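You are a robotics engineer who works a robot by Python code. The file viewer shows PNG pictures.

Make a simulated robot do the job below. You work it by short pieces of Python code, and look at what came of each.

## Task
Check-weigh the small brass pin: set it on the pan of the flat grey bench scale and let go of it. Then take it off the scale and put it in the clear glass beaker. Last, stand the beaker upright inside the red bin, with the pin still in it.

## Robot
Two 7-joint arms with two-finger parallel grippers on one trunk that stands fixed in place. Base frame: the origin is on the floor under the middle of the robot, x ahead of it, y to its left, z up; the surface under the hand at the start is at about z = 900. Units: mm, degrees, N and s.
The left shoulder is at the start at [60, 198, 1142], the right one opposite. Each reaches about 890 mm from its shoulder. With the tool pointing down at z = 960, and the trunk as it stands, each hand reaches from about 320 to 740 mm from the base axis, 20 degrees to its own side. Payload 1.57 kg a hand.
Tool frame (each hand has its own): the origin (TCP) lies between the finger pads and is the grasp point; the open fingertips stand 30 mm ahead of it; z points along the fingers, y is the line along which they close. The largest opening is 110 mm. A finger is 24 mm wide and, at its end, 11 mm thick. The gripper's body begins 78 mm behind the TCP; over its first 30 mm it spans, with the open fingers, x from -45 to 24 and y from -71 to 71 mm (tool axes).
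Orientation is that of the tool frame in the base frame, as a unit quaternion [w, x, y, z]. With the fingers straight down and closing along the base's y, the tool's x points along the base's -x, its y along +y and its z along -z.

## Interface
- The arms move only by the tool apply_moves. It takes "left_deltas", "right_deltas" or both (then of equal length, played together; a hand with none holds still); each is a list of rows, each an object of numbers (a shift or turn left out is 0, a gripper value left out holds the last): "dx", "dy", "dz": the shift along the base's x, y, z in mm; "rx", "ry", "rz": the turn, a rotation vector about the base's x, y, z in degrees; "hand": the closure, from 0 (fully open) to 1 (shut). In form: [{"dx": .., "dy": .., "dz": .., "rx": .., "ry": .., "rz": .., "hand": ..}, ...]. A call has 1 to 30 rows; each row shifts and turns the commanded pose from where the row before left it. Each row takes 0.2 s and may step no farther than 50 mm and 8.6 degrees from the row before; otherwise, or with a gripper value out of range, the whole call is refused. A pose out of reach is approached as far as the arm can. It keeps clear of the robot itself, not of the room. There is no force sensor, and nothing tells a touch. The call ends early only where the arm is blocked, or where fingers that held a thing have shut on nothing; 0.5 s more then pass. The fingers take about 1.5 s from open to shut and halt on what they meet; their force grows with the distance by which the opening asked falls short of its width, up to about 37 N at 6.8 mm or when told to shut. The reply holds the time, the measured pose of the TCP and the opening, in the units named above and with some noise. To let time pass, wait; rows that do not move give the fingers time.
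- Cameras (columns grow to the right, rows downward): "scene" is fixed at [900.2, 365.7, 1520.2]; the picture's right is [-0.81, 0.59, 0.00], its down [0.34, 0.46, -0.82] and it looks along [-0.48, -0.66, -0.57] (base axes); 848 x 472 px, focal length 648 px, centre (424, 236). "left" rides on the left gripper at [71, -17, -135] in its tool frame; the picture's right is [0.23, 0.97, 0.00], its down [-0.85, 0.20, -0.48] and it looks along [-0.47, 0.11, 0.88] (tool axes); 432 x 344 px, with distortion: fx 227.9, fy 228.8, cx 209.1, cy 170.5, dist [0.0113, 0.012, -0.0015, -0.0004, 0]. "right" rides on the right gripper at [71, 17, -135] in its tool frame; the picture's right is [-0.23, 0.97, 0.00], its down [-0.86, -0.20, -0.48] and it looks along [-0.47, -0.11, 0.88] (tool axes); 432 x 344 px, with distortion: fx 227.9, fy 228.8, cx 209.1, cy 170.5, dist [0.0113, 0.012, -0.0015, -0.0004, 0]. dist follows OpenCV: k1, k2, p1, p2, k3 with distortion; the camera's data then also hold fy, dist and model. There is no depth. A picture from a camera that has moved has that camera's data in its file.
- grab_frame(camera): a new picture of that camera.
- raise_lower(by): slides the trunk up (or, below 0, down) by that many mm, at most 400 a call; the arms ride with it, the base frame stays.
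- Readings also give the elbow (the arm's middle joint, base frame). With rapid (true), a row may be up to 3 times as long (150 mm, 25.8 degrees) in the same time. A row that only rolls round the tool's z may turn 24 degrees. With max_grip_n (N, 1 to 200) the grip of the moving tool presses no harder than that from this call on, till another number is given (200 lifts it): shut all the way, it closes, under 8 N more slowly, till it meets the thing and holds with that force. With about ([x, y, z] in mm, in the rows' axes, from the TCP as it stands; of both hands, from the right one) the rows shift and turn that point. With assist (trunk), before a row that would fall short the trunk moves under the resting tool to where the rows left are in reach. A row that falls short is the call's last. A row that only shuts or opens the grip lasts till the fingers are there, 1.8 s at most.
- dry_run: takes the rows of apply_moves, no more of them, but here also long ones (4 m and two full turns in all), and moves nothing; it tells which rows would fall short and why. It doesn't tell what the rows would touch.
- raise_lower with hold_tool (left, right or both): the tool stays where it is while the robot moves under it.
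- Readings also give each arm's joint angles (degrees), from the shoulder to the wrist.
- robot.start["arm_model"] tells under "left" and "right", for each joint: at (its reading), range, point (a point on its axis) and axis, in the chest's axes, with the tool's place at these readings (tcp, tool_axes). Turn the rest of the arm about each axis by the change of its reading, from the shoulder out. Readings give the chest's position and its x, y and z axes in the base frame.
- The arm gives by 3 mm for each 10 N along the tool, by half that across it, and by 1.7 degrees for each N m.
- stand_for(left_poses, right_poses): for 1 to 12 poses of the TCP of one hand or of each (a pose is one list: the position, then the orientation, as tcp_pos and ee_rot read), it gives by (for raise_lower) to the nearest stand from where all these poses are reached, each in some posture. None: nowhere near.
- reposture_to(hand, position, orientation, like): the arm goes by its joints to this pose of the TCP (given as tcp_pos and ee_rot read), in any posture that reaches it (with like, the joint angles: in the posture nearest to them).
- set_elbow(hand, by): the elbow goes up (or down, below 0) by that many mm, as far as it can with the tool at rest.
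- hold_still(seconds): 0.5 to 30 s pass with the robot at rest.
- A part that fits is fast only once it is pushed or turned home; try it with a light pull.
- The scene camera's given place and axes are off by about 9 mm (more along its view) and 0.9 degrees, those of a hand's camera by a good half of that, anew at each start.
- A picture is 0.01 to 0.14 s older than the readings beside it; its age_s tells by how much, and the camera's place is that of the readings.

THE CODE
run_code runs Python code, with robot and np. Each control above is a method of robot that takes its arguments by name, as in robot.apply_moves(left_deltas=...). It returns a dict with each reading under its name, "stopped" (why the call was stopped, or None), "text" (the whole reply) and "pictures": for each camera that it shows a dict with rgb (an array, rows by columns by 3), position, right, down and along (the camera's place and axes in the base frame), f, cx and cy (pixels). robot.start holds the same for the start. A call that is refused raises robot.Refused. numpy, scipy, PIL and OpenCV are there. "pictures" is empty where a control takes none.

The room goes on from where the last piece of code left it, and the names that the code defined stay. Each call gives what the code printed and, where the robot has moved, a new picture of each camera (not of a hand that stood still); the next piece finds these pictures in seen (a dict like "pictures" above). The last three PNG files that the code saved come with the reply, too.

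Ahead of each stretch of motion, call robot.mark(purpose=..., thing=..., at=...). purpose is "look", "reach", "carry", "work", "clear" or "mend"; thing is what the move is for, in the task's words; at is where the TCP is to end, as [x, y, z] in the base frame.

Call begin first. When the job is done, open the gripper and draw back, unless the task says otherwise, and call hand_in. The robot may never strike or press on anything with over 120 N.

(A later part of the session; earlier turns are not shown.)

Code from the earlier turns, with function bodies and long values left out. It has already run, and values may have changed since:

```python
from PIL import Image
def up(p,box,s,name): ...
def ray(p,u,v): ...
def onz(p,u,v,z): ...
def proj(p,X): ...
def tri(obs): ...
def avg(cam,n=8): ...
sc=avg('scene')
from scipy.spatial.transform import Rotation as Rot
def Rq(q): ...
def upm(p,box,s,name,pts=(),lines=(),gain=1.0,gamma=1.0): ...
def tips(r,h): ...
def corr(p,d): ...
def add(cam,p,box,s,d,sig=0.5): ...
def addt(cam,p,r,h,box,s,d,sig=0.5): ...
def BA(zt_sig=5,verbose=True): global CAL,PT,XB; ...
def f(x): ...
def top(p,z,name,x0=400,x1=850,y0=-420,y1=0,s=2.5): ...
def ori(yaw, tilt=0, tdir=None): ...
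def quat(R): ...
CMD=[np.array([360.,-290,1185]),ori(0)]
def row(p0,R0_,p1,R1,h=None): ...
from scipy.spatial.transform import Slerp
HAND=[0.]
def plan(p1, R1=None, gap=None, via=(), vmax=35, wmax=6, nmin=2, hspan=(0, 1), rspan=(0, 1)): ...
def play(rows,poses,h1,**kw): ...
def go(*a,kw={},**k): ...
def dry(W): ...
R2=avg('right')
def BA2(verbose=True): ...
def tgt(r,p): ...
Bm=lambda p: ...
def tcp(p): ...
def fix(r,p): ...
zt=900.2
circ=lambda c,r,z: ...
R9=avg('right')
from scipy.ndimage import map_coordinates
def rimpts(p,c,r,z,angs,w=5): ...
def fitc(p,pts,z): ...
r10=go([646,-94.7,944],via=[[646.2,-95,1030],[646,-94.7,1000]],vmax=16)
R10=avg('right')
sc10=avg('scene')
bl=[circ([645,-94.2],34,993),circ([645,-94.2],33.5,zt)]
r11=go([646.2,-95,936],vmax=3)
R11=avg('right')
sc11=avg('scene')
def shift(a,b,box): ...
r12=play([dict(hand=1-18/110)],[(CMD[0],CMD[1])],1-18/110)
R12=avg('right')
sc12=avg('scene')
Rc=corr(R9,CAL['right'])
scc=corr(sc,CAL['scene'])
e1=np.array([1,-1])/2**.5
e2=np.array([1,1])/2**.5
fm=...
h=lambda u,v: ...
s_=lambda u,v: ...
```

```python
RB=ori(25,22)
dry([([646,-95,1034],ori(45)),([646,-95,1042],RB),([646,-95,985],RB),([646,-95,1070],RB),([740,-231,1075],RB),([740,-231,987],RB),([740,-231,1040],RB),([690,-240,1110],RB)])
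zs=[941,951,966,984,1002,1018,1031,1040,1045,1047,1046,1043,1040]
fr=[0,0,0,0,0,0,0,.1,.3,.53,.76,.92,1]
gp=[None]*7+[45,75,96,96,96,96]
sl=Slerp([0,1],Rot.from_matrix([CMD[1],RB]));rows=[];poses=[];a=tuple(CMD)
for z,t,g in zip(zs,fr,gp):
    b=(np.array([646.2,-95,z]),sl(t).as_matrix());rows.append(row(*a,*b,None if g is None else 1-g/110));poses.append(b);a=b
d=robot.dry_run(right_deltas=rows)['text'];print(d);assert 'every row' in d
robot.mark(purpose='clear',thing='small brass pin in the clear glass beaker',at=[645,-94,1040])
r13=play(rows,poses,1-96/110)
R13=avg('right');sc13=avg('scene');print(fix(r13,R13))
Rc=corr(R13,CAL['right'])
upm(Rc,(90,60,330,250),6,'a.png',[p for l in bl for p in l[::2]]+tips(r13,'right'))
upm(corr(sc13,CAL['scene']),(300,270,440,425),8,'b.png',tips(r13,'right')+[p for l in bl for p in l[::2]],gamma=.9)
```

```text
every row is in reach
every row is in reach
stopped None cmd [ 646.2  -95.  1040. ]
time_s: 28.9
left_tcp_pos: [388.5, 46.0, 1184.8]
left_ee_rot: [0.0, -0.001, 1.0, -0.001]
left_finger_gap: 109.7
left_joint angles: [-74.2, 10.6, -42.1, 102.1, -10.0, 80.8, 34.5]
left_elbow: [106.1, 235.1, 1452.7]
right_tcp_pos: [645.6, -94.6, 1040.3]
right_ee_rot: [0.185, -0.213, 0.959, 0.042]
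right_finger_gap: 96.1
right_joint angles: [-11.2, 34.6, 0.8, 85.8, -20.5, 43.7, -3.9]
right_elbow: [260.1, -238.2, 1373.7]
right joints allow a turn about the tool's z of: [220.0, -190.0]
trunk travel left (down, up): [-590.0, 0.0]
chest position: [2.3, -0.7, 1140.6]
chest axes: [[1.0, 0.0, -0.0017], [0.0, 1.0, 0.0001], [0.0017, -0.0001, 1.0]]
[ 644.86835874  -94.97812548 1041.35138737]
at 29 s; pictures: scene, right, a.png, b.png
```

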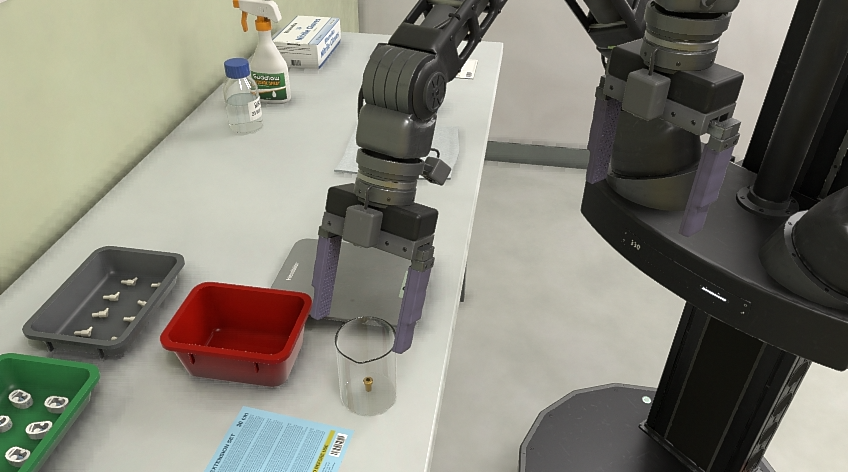

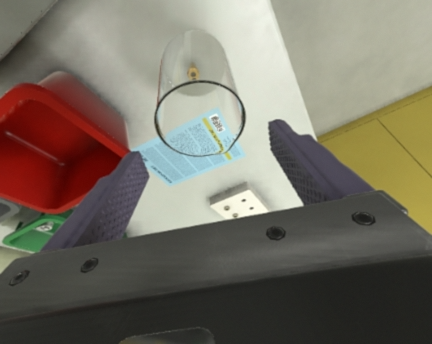

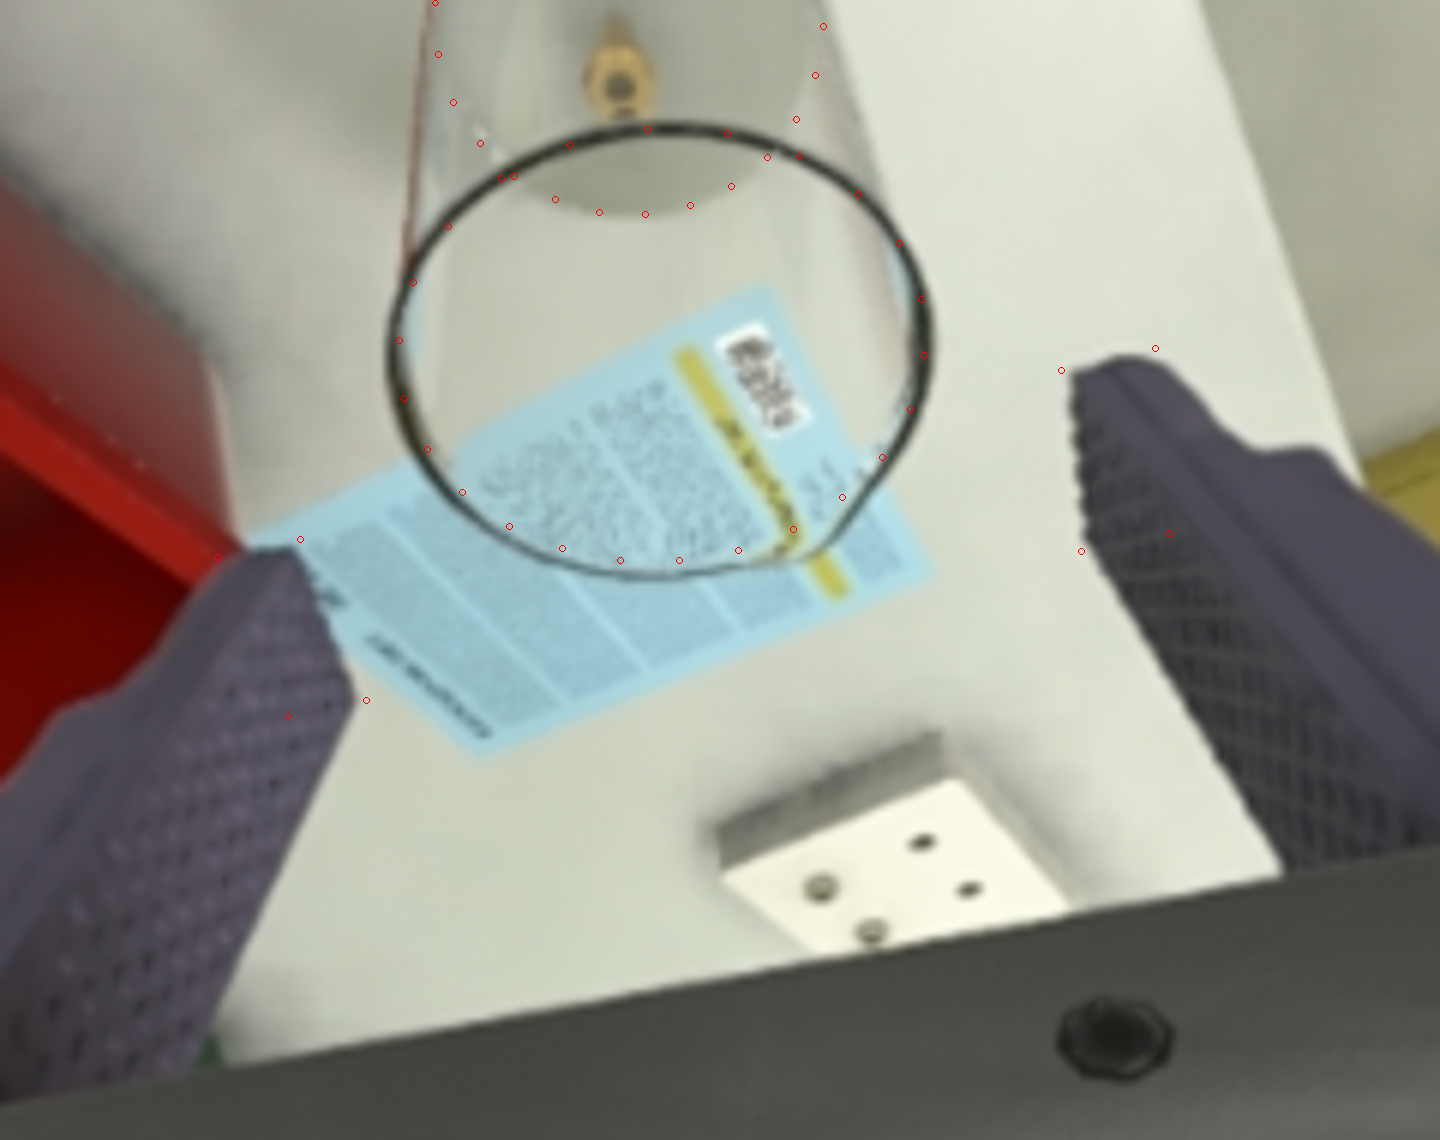

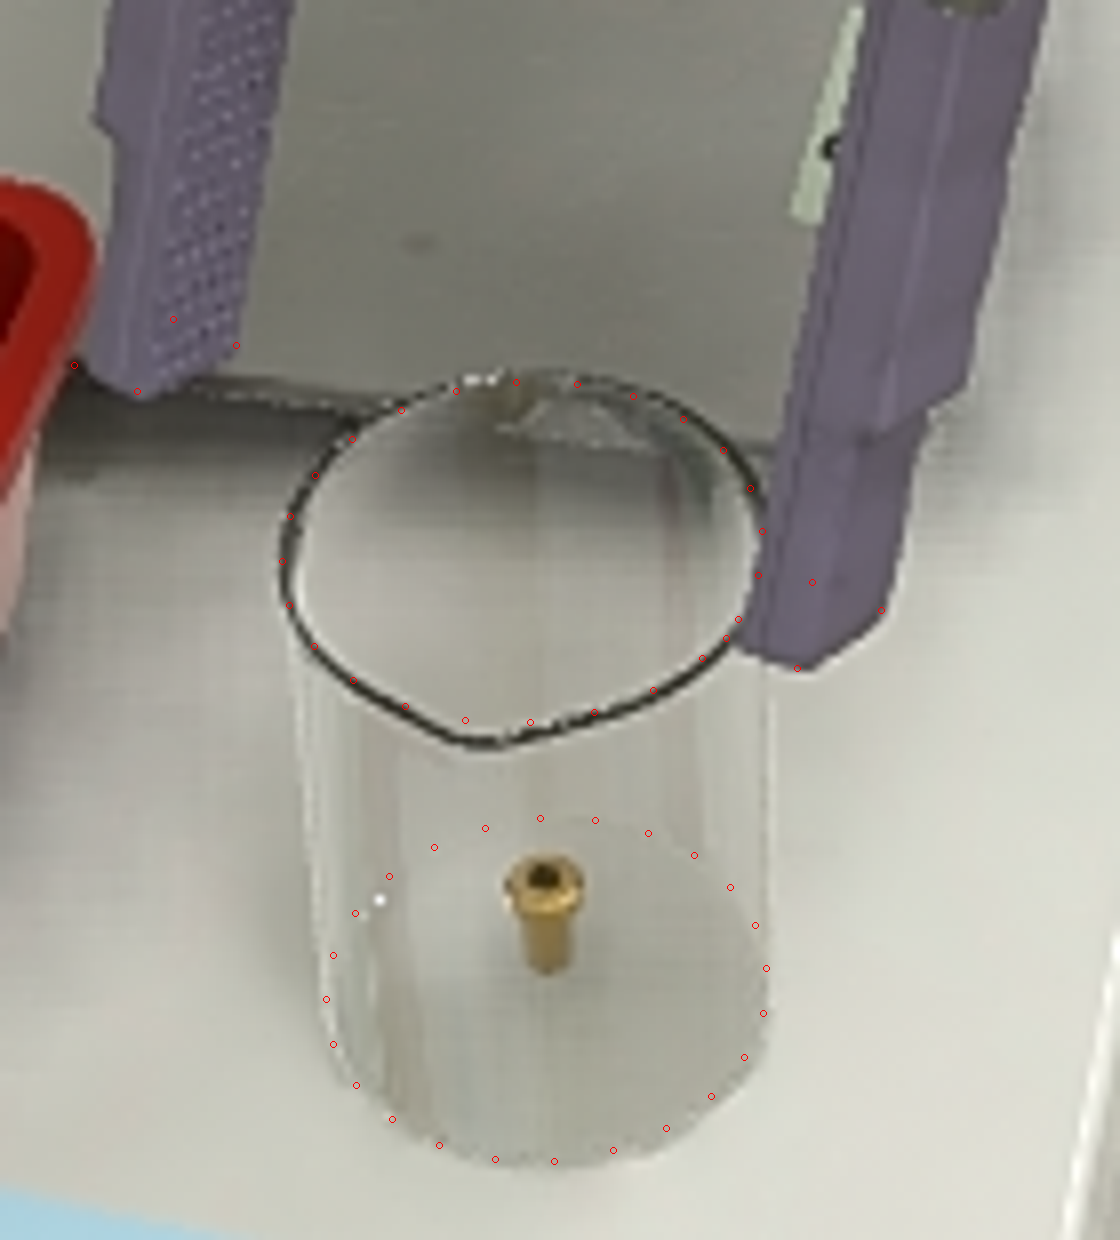

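```python
robot.mark(purpose='reach',thing='clear glass beaker',at=[642.6,-95,984])
rows,poses,_=plan([643.6,-95.3,984],gap=86,vmax=16,hspan=(.4,1))
r14=play(rows+[dict(hand=1.)],poses,1.,max_grip_n=12)
R14=avg('right');sc14=avg('scene');print(fix(r14,R14))
Rc=corr(R14,CAL['right'])
upm(Rc,(90,40,330,250),6,'a.png',[p for l in bl for p in l[::2]])
upm(corr(sc14,CAL['scene']),(300,270,440,425),8,'b.png',[p for l in bl for p in l[::2]],gamma=.9)
```

```text
stopped None cmd [643.6 -95.3 984. ]
time_s: 31.8
left_tcp_pos: [388.5, 46.0, 1184.8]
left_ee_rot: [0.001, -0.001, 1.0, -0.001]
left_finger_gap: 109.7
left_joint angles: [-74.2, 10.6, -42.0, 102.1, -10.0, 80.8, 34.6]
left_elbow: [106.1, 235.1, 1452.7]
right_tcp_pos: [643.3, -93.2, 985.0]
right_ee_rot: [0.187, -0.213, 0.958, 0.043]
right_finger_gap: 70.1
right_joint angles: [-9.9, 38.2, -0.4, 89.5, -21.5, 36.0, -3.3]
right_elbow: [272.9, -239.6, 1361.1]
right joints allow a turn about the tool's z of: [220.0, -190.0]
trunk travel left (down, up): [-590.0, 0.0]
chest position: [2.4, -0.7, 1140.6]
chest axes: [[1.0, 0.0, -0.0017], [0.0, 1.0, 0.0002], [0.0017, -0.0002, 1.0]]
[642.06407683 -96.50695657 984.99321387]
at 32 s; pictures: scene, right, a.png, b.png
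```

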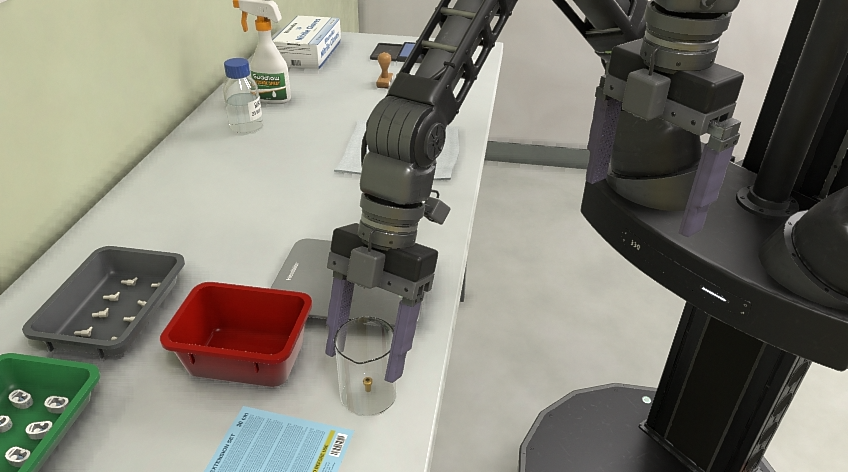

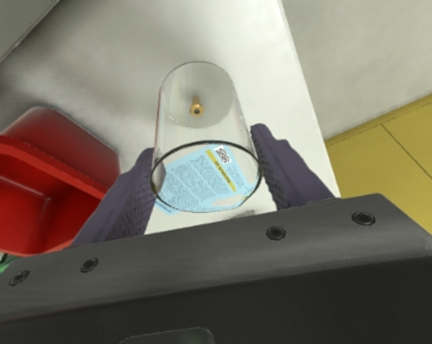

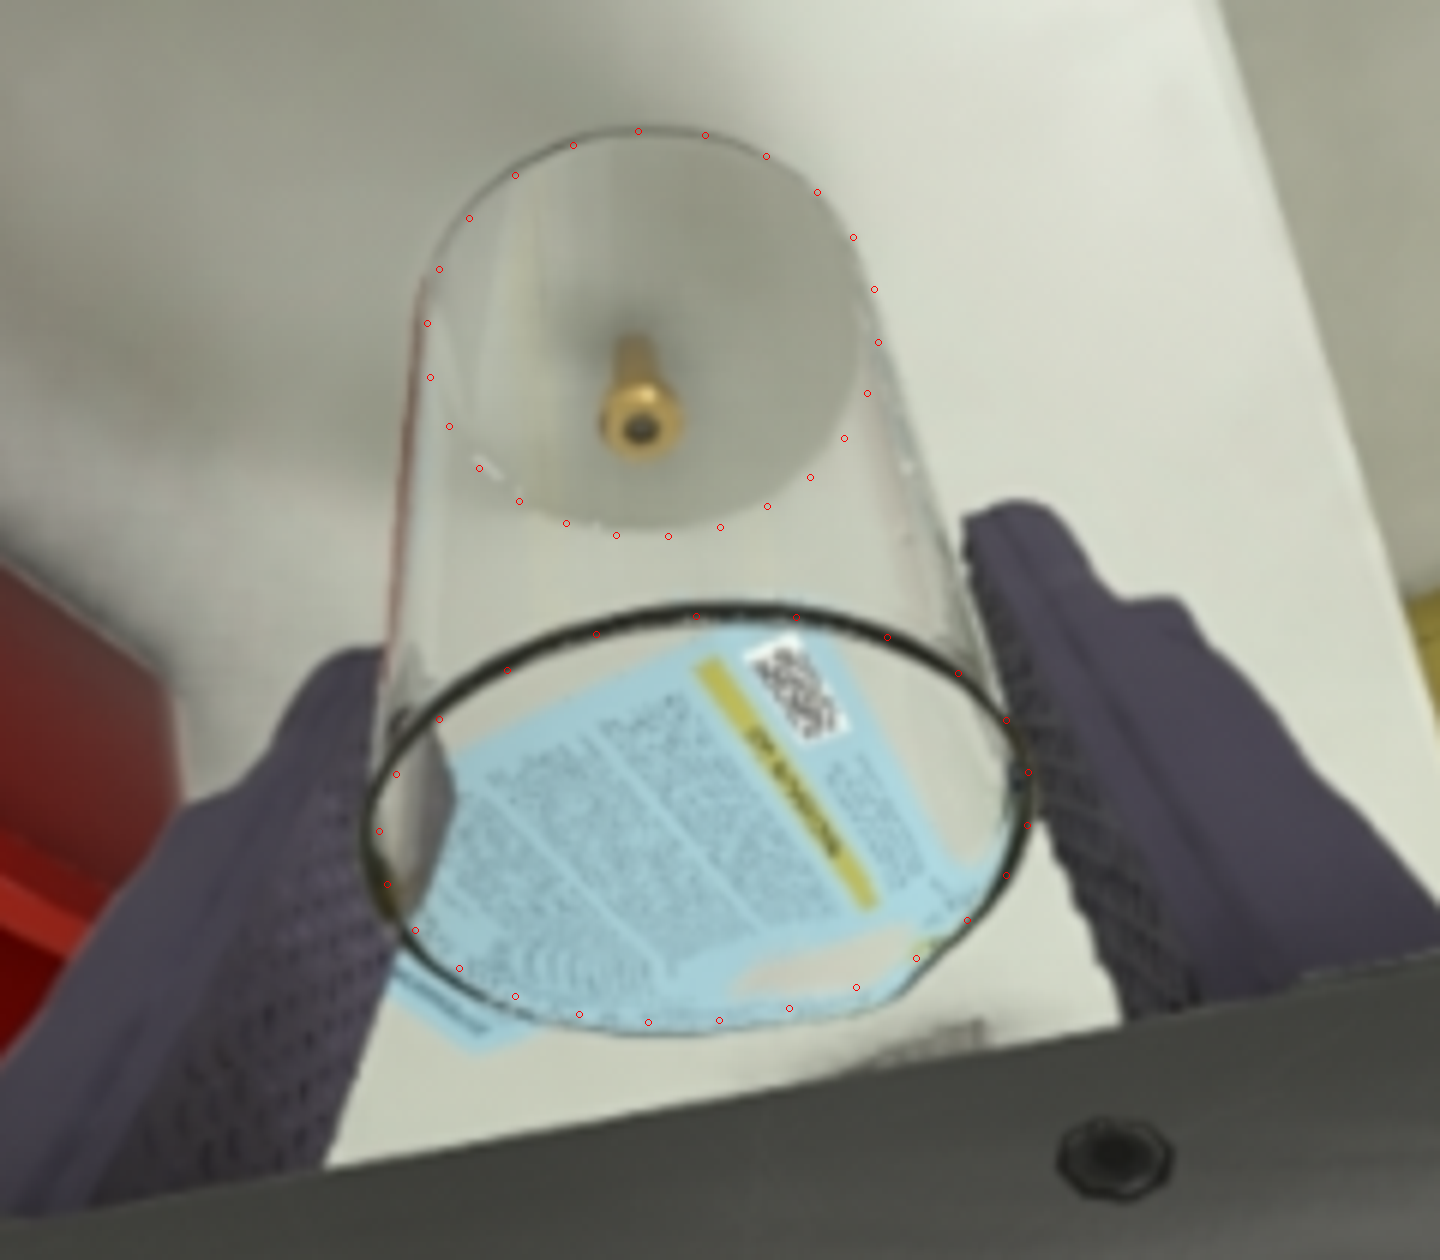

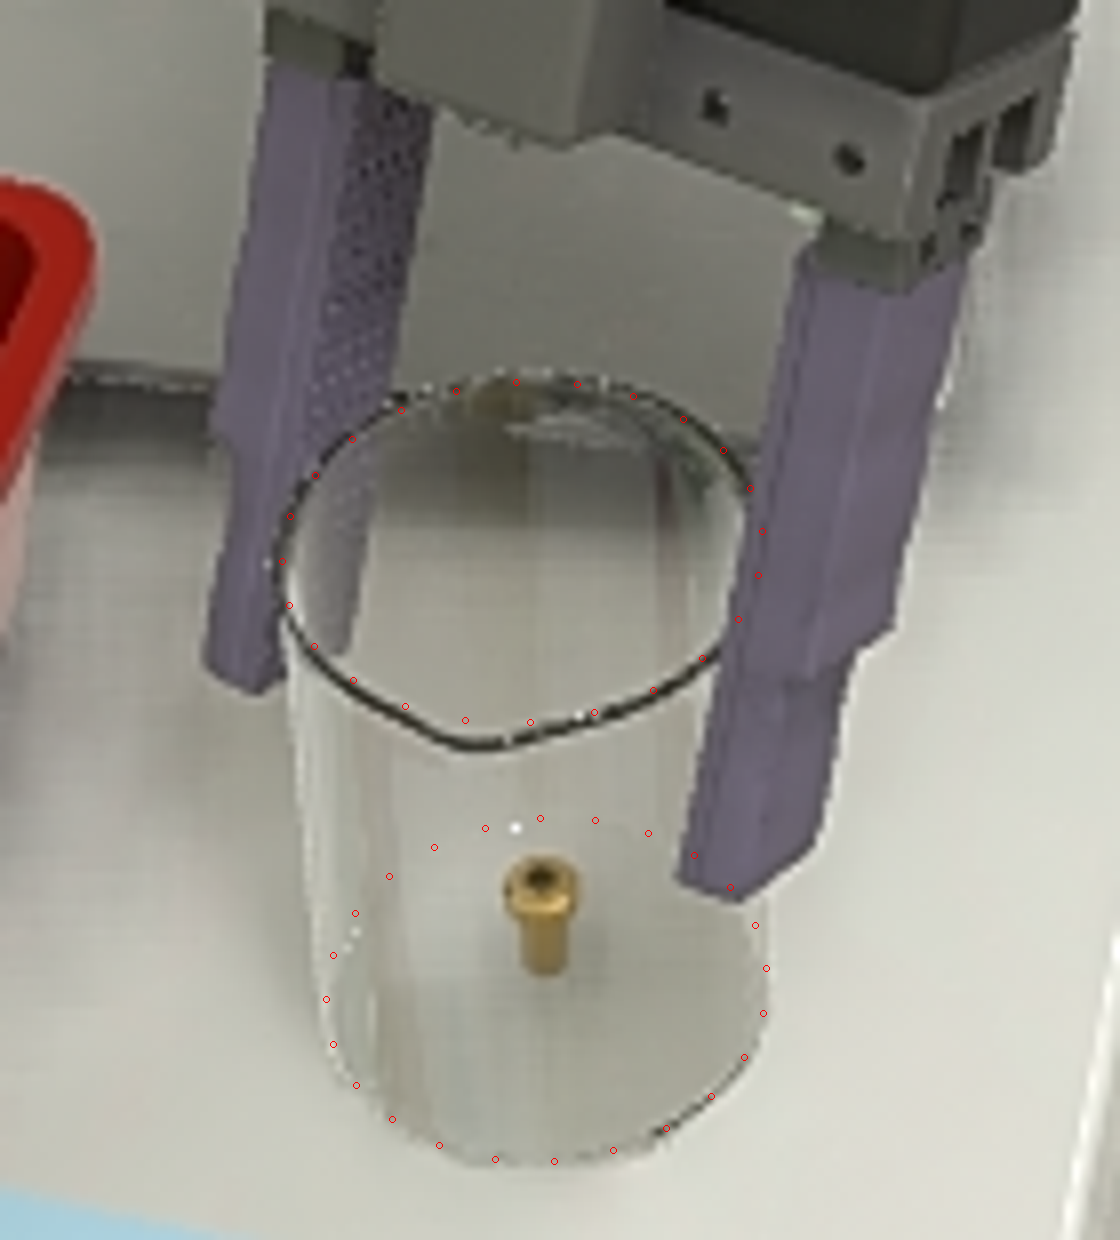

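```python
pg=CMD[0].copy();p1=pg+[93.8,-138,72]
pl=plan(p1,via=[pg+[0,0,95],pg+[10,-15,115],p1+[0,0,42]],vmax=22)
ok=True
for p,_ in pl[1]:
    e=(p[:2]-pg[:2]+[645.7,-94])@e1;print(p.round(0),round(e),round(p[2]-pg[2]))
    if 565<e<665 and p[2]-pg[2]<84: ok=False
d=robot.dry_run(right_deltas=pl[0])['text'];print(d)
assert ok and 'every row' in d
robot.mark(purpose='carry',thing='clear glass beaker into the red bin',at=[736.5,-233,987])
r15=play(*pl)
R15=avg('right');sc15=avg('scene');print(fix(r15,R15))
Rc=corr(R15,CAL['right'])
bl2=[circ([739.5,-232],34.5,994+72),circ([739.5,-232],33.5,zt+72)]
rect=lambda a,b,c,d,z:[np.r_[u*e1+v*e2,z] for u,v in[(a,c),(b,c),(b,d),(a,d),(a,c)]]
ln=[rect(618,760,308,411.5,970),rect(630,748,318,399,903)]
upm(Rc,(70,20,330,250),6,'a.png',[p for l in bl2 for p in l[::2]],ln,gamma=.8)
upm(corr(sc15,CAL['scene']),(140,190,330,400),6,'b.png',[p for l in bl2 for p in l[::2]],ln,gamma=.9)
```

```text
[644. -95. 991.] 523 7
[ 644.  -96. 1006.] 524 22
[ 645.  -98. 1027.] 526 43
[ 648. -102. 1047.] 531 63
[ 655. -112. 1064.] 543 80
[ 664. -125. 1076.] 559 92
[ 675. -141. 1083.] 578 99
[ 686. -158. 1086.] 598 102
[ 698. -175. 1087.] 618 103
[ 709. -192. 1085.] 638 101
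[ 721. -209. 1081.] 658 97
[ 731. -224. 1073.] 676 89
[ 737. -232. 1062.] 686 78
[ 737. -233. 1056.] 687 72
every row is in reach
stopped None cmd [ 737.4 -233.3 1056. ]
time_s: 34.9
left_tcp_pos: [388.4, 45.7, 1184.8]
left_ee_rot: [0.001, -0.001, 1.0, -0.001]
left_finger_gap: 109.7
left_joint angles: [-74.3, 10.4, -42.0, 102.2, -10.1, 80.8, 34.7]
left_elbow: [105.5, 233.3, 1448.3]
right_tcp_pos: [737.4, -234.4, 1057.1]
right_ee_rot: [0.187, -0.21, 0.959, 0.042]
right_finger_gap: 70.1
right_joint angles: [3.6, 48.9, 3.6, 50.3, -13.6, 60.8, -25.6]
right_elbow: [317.2, -271.5, 1302.6]
right joints allow a turn about the tool's z of: [210.0, -160.0]
trunk travel left (down, up): [-590.0, 0.0]
chest position: [2.7, -1.0, 1140.6]
chest axes: [[1.0, 0.0, -0.002], [0.0, 1.0, 0.0005], [0.002, -0.0005, 1.0]]
[ 737.81719452 -235.14309367 1056.99182654]
at 35 s; pictures: scene, right, a.png, b.png
```

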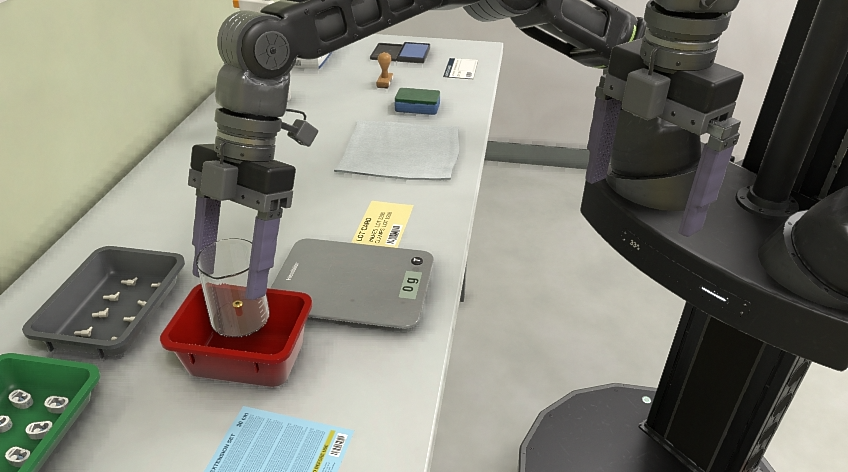

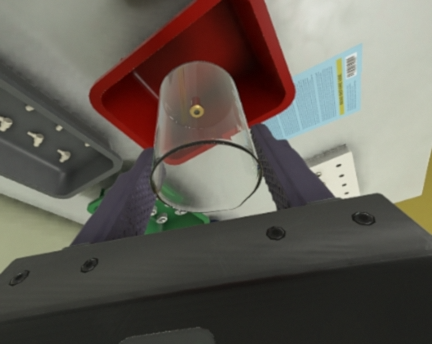

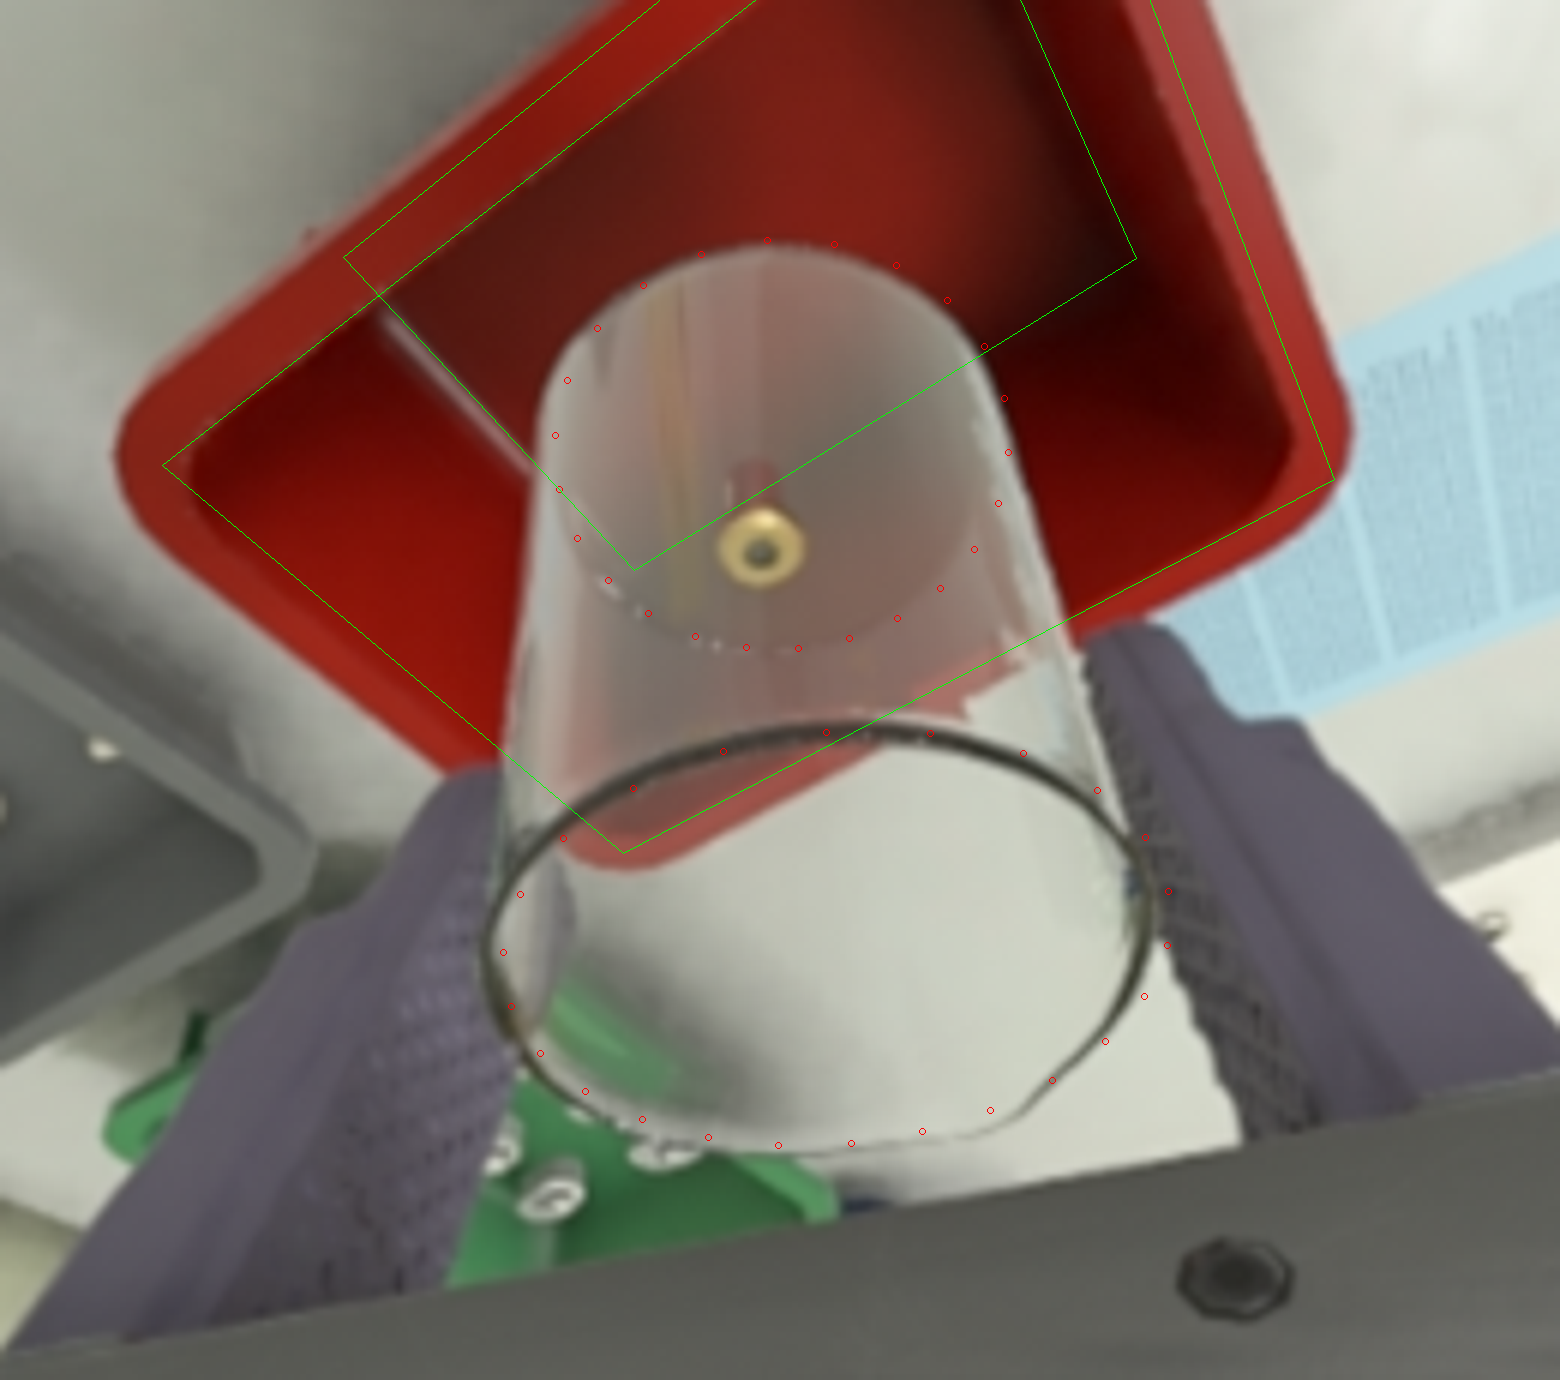

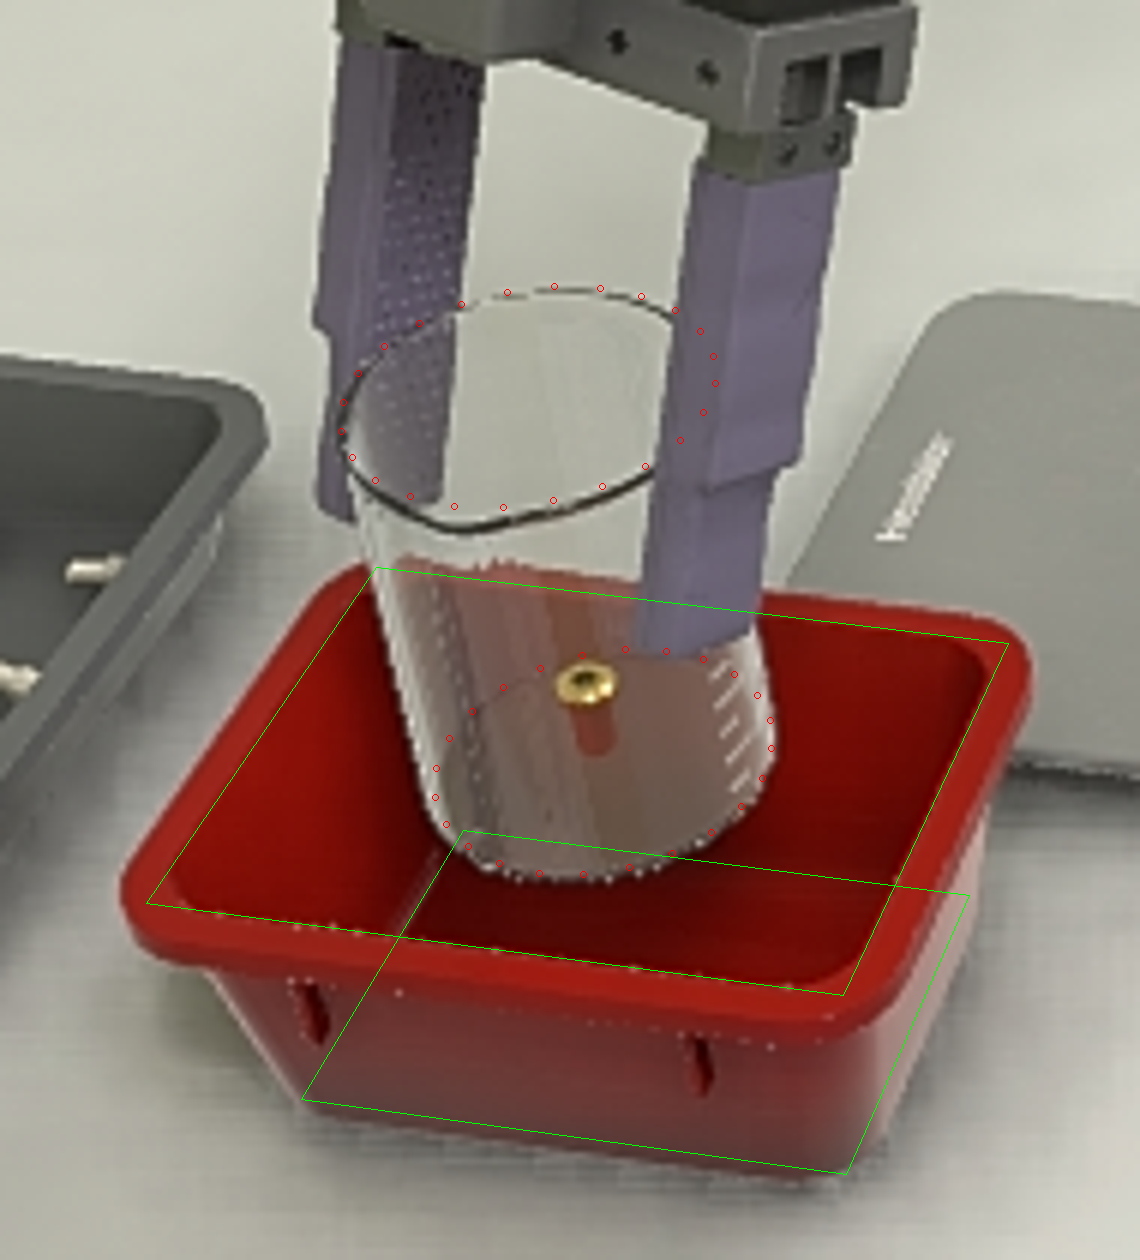

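```python
robot.mark(purpose='carry',thing='clear glass beaker into the red bin',at=[736.5,-235,987])
p0=CMD[0].copy();ds=np.cumsum([5,11,14,14,11,7,4,2,1.5]);rows=[];poses=[];a=tuple(CMD)
for s_ in ds:
    b=(p0+np.array([-.8,-.6,-69.5])*s_/ds[-1],CMD[1]);rows.append(row(*a,*b));poses.append(b);a=b
r16=play(rows,poses,1.)
R16=avg('right');sc16=avg('scene');print(fix(r16,R16))
Rc=corr(R16,CAL['right'])
bl2=[circ([739.5,-233],34.5,994+2.5),circ([739.5,-233],33.5,zt+2.5)]
upm(Rc,(70,20,330,250),6,'a.png',[p for l in bl2 for p in l[::2]],ln,gamma=.8)
upm(corr(sc16,CAL['scene']),(140,190,330,400),6,'b.png',[p for l in bl2[:1] for p in l[::2]],gamma=.9)
print('pin in hand',shift(R15,R16,(188,102,206,120)),'rim',shift(R15,R16,(165,137,235,160)))
```

```text
stopped None cmd [ 736.6 -233.9  986.5]
time_s: 36.9
left_tcp_pos: [388.2, 45.8, 1184.9]
left_ee_rot: [0.001, -0.001, 1.0, -0.001]
left_finger_gap: 109.7
left_joint angles: [-74.3, 10.5, -42.0, 102.2, -10.1, 80.8, 34.6]
left_elbow: [106.8, 231.5, 1446.4]
right_tcp_pos: [736.1, -234.4, 990.0]
right_ee_rot: [0.188, -0.21, 0.959, 0.042]
right_finger_gap: 70.1
right_joint angles: [5.8, 51.3, 3.2, 57.0, -13.6, 51.4, -26.1]
right_elbow: [323.2, -276.9, 1288.6]
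right joints allow a turn about the tool's z of: [220.0, -160.0]
trunk travel left (down, up): [-590.0, 0.0]
chest position: [2.4, -0.9, 1140.7]
chest axes: [[1.0, 0.0, -0.0017], [0.0, 1.0, 0.0003], [0.0017, -0.0003, 1.0]]
[ 736.58276167 -233.79857895  989.84806223]
pin in hand [ 0.84 -0.2   0.4 ] rim [0.2 2.  0.2]
at 37 s; pictures: scene, right, a.png, b.png
```

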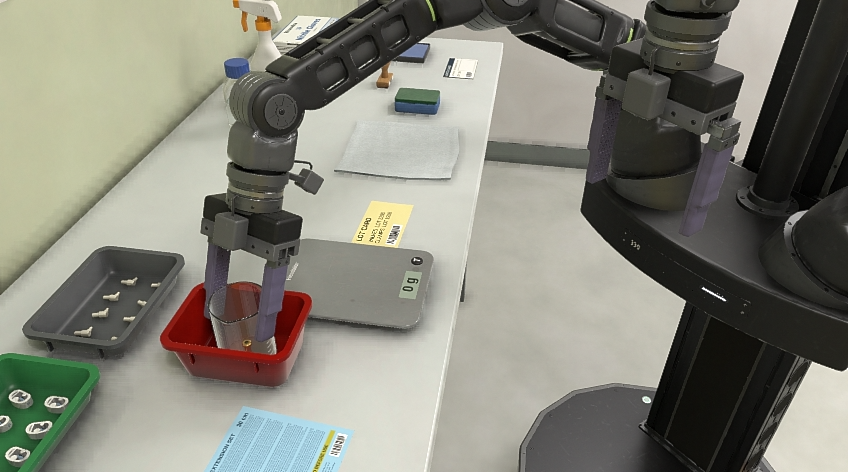

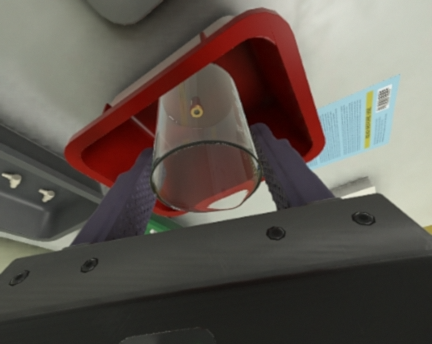

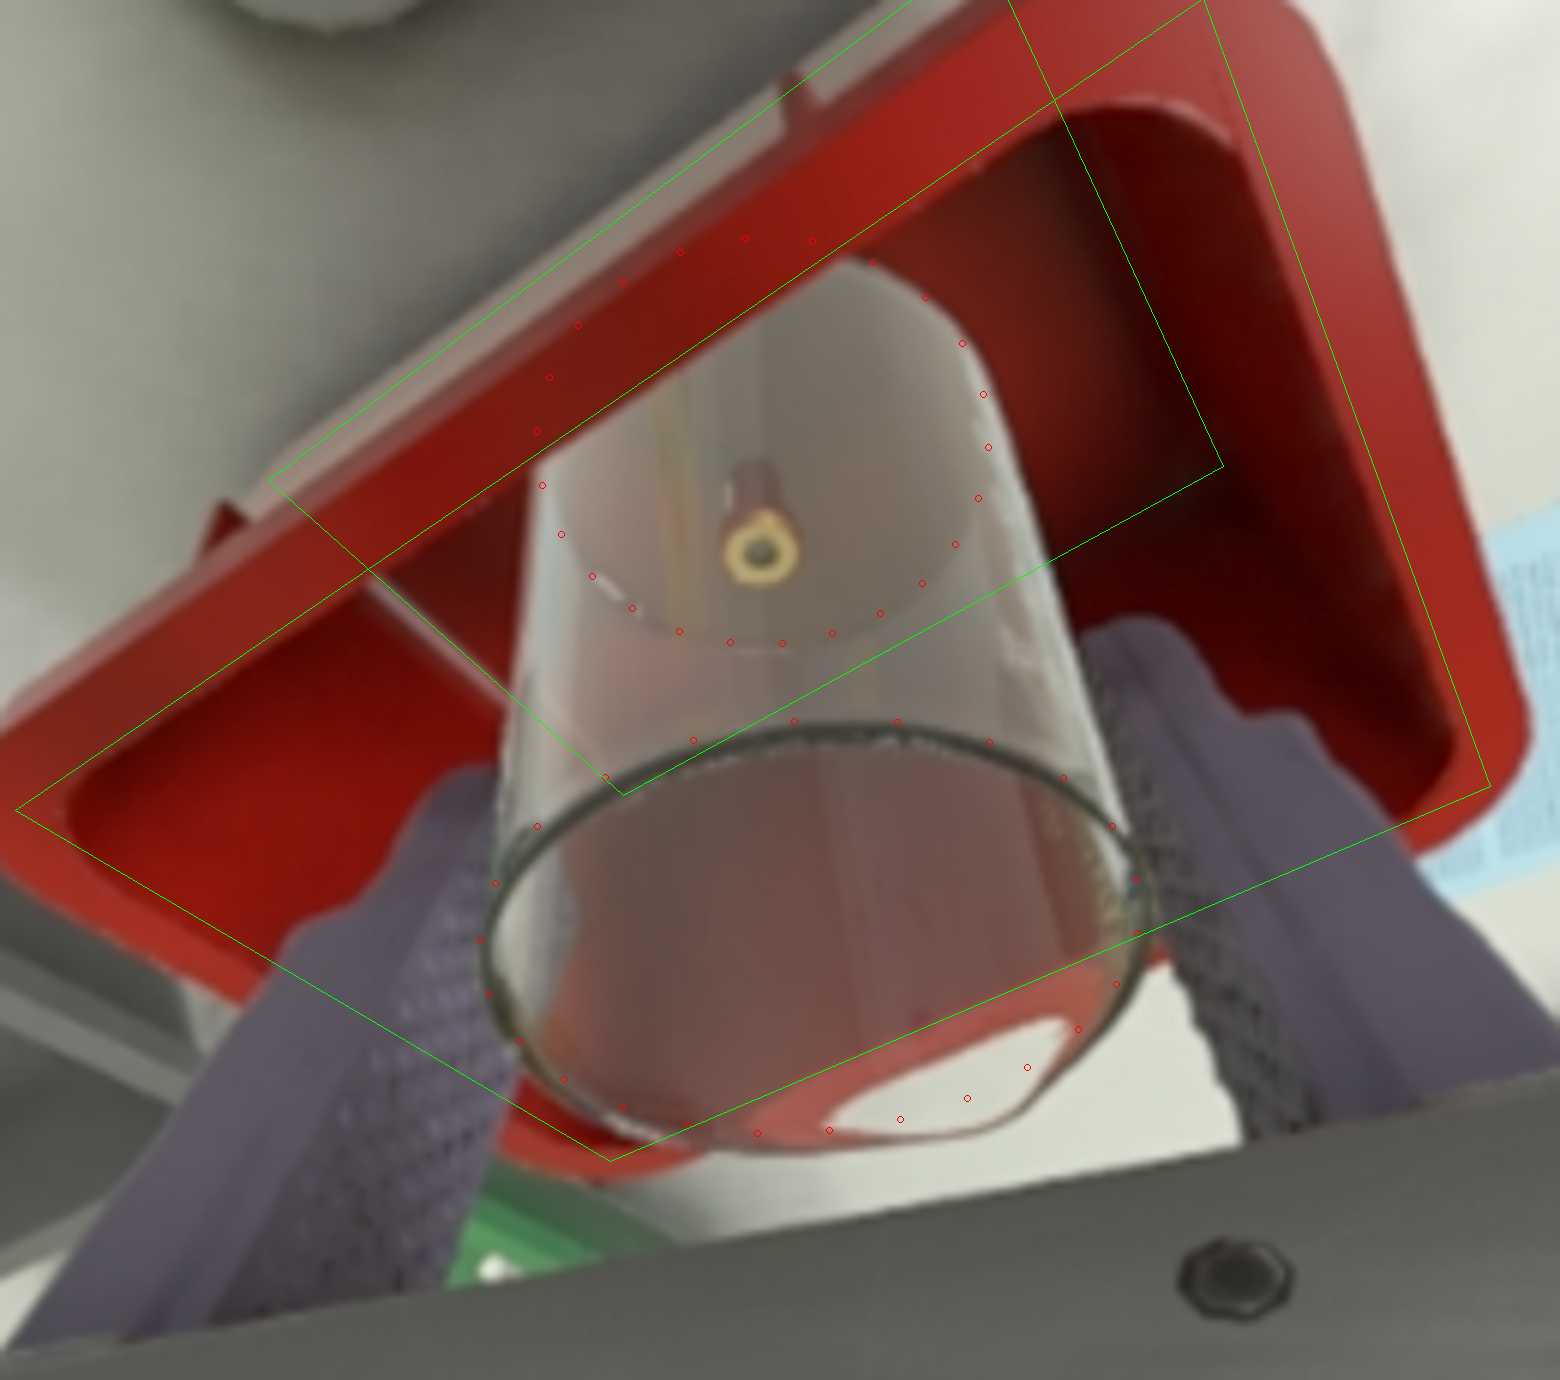

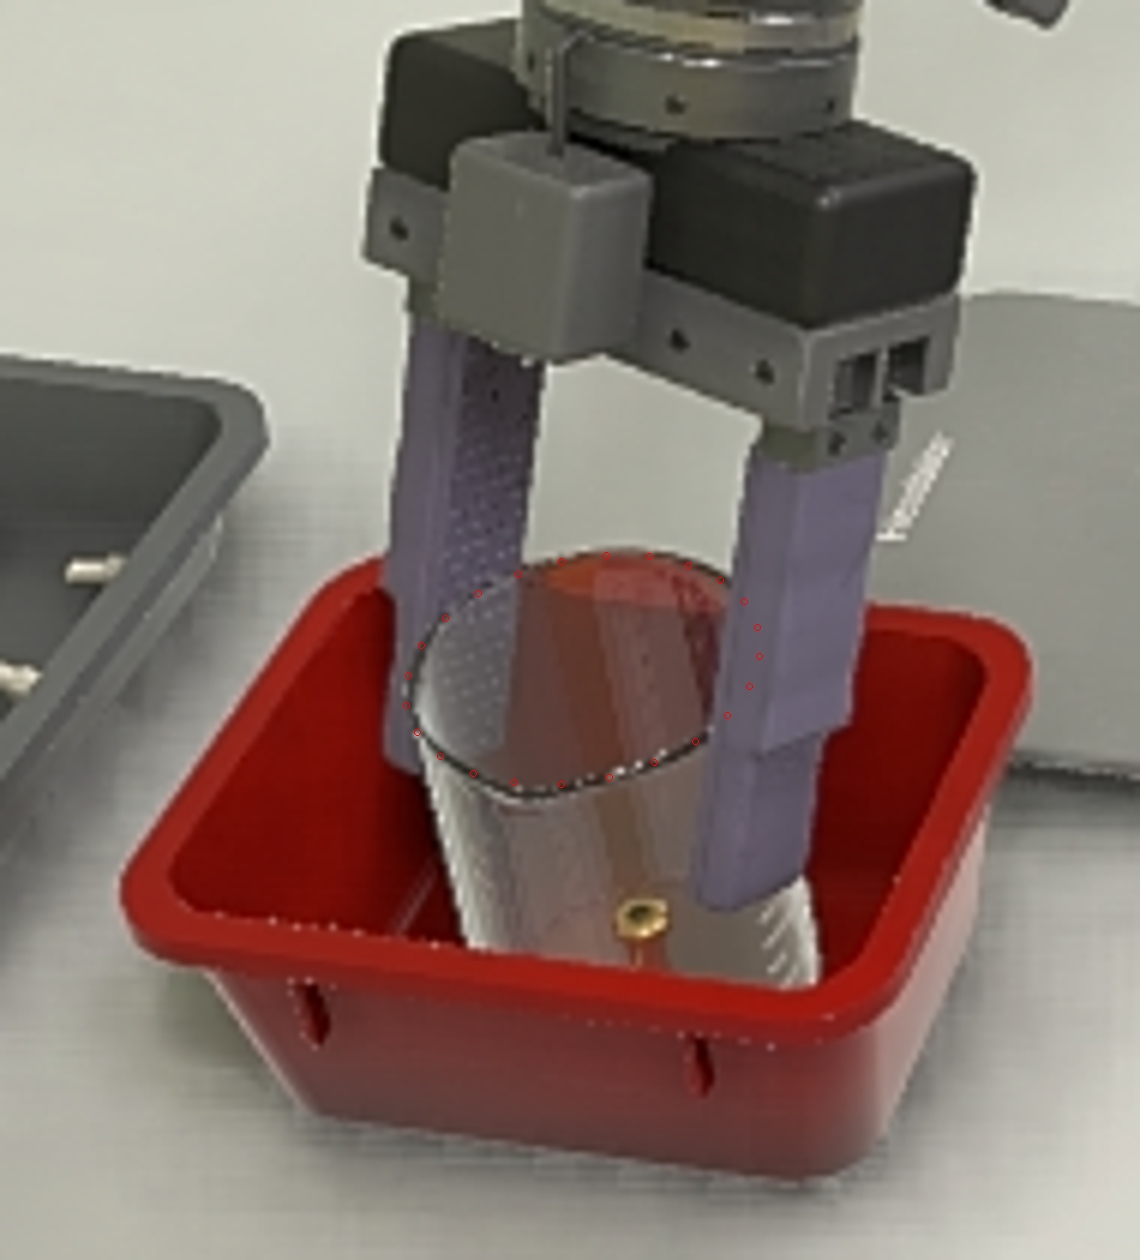

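```python
p0=CMD[0].copy();HAND[0]=1-85/110
rows,poses,h=plan([630,-255,1130],gap=110,via=[p0+[-6,-3,85],p0+[-25,-8,125]],vmax=30,hspan=(.4,.9))
rows=[dict(hand=1-85/110)]+rows
d=robot.dry_run(right_deltas=rows)['text'];print(d);assert 'every row' in d
robot.mark(purpose='clear',thing='clear glass beaker in the red bin',at=[630,-255,1130])
r17=play(rows,poses,h)
R17=avg('right');sc17=avg('scene')
bl2=[circ([740,-232.5],34.5,994+4.5),circ([740,-232.5],33.5,zt+4.5)]
upm(corr(R17,CAL['right']),(90,20,310,220),6,'a.png',[p for l in bl2 for p in l[::2]],gamma=.8)
upm(corr(sc17,CAL['scene']),(140,250,330,400),7,'b.png',[p for l in bl2[:1] for p in l[::2]],gamma=.9)
d=np.abs(sc17['rgb']-sc['rgb']).max(2);Image.fromarray(np.clip(d*4,0,255).astype(np.uint8)).resize((1272,708)).save('c.png')
```

```text
every row is in reach
stopped None cmd [ 630. -255. 1130.]
time_s: 39.8
left_tcp_pos: [389.2, 46.5, 1186.0]
left_ee_rot: [0.0, -0.001, 1.0, -0.001]
left_finger_gap: 109.7
left_joint angles: [-74.2, 10.6, -42.1, 102.1, -10.0, 80.8, 34.5]
left_elbow: [106.8, 231.5, 1446.4]
right_tcp_pos: [630.2, -254.7, 1131.3]
right_ee_rot: [0.187, -0.213, 0.958, 0.042]
right_finger_gap: 109.6
right_joint angles: [4.5, 22.3, 3.7, 80.2, -12.6, 57.6, -25.0]
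right_elbow: [209.0, -297.0, 1392.8]
right joints allow a turn about the tool's z of: [210.0, -160.0]
trunk travel left (down, up): [-590.0, 0.0]
chest position: [1.6, 0.1, 1141.5]
chest axes: [[1.0, 0.0, -0.0016], [0.0, 1.0, 0.0006], [0.0016, -0.0006, 1.0]]
at 40 s; pictures: scene, right, a.png, b.png, c.png
```

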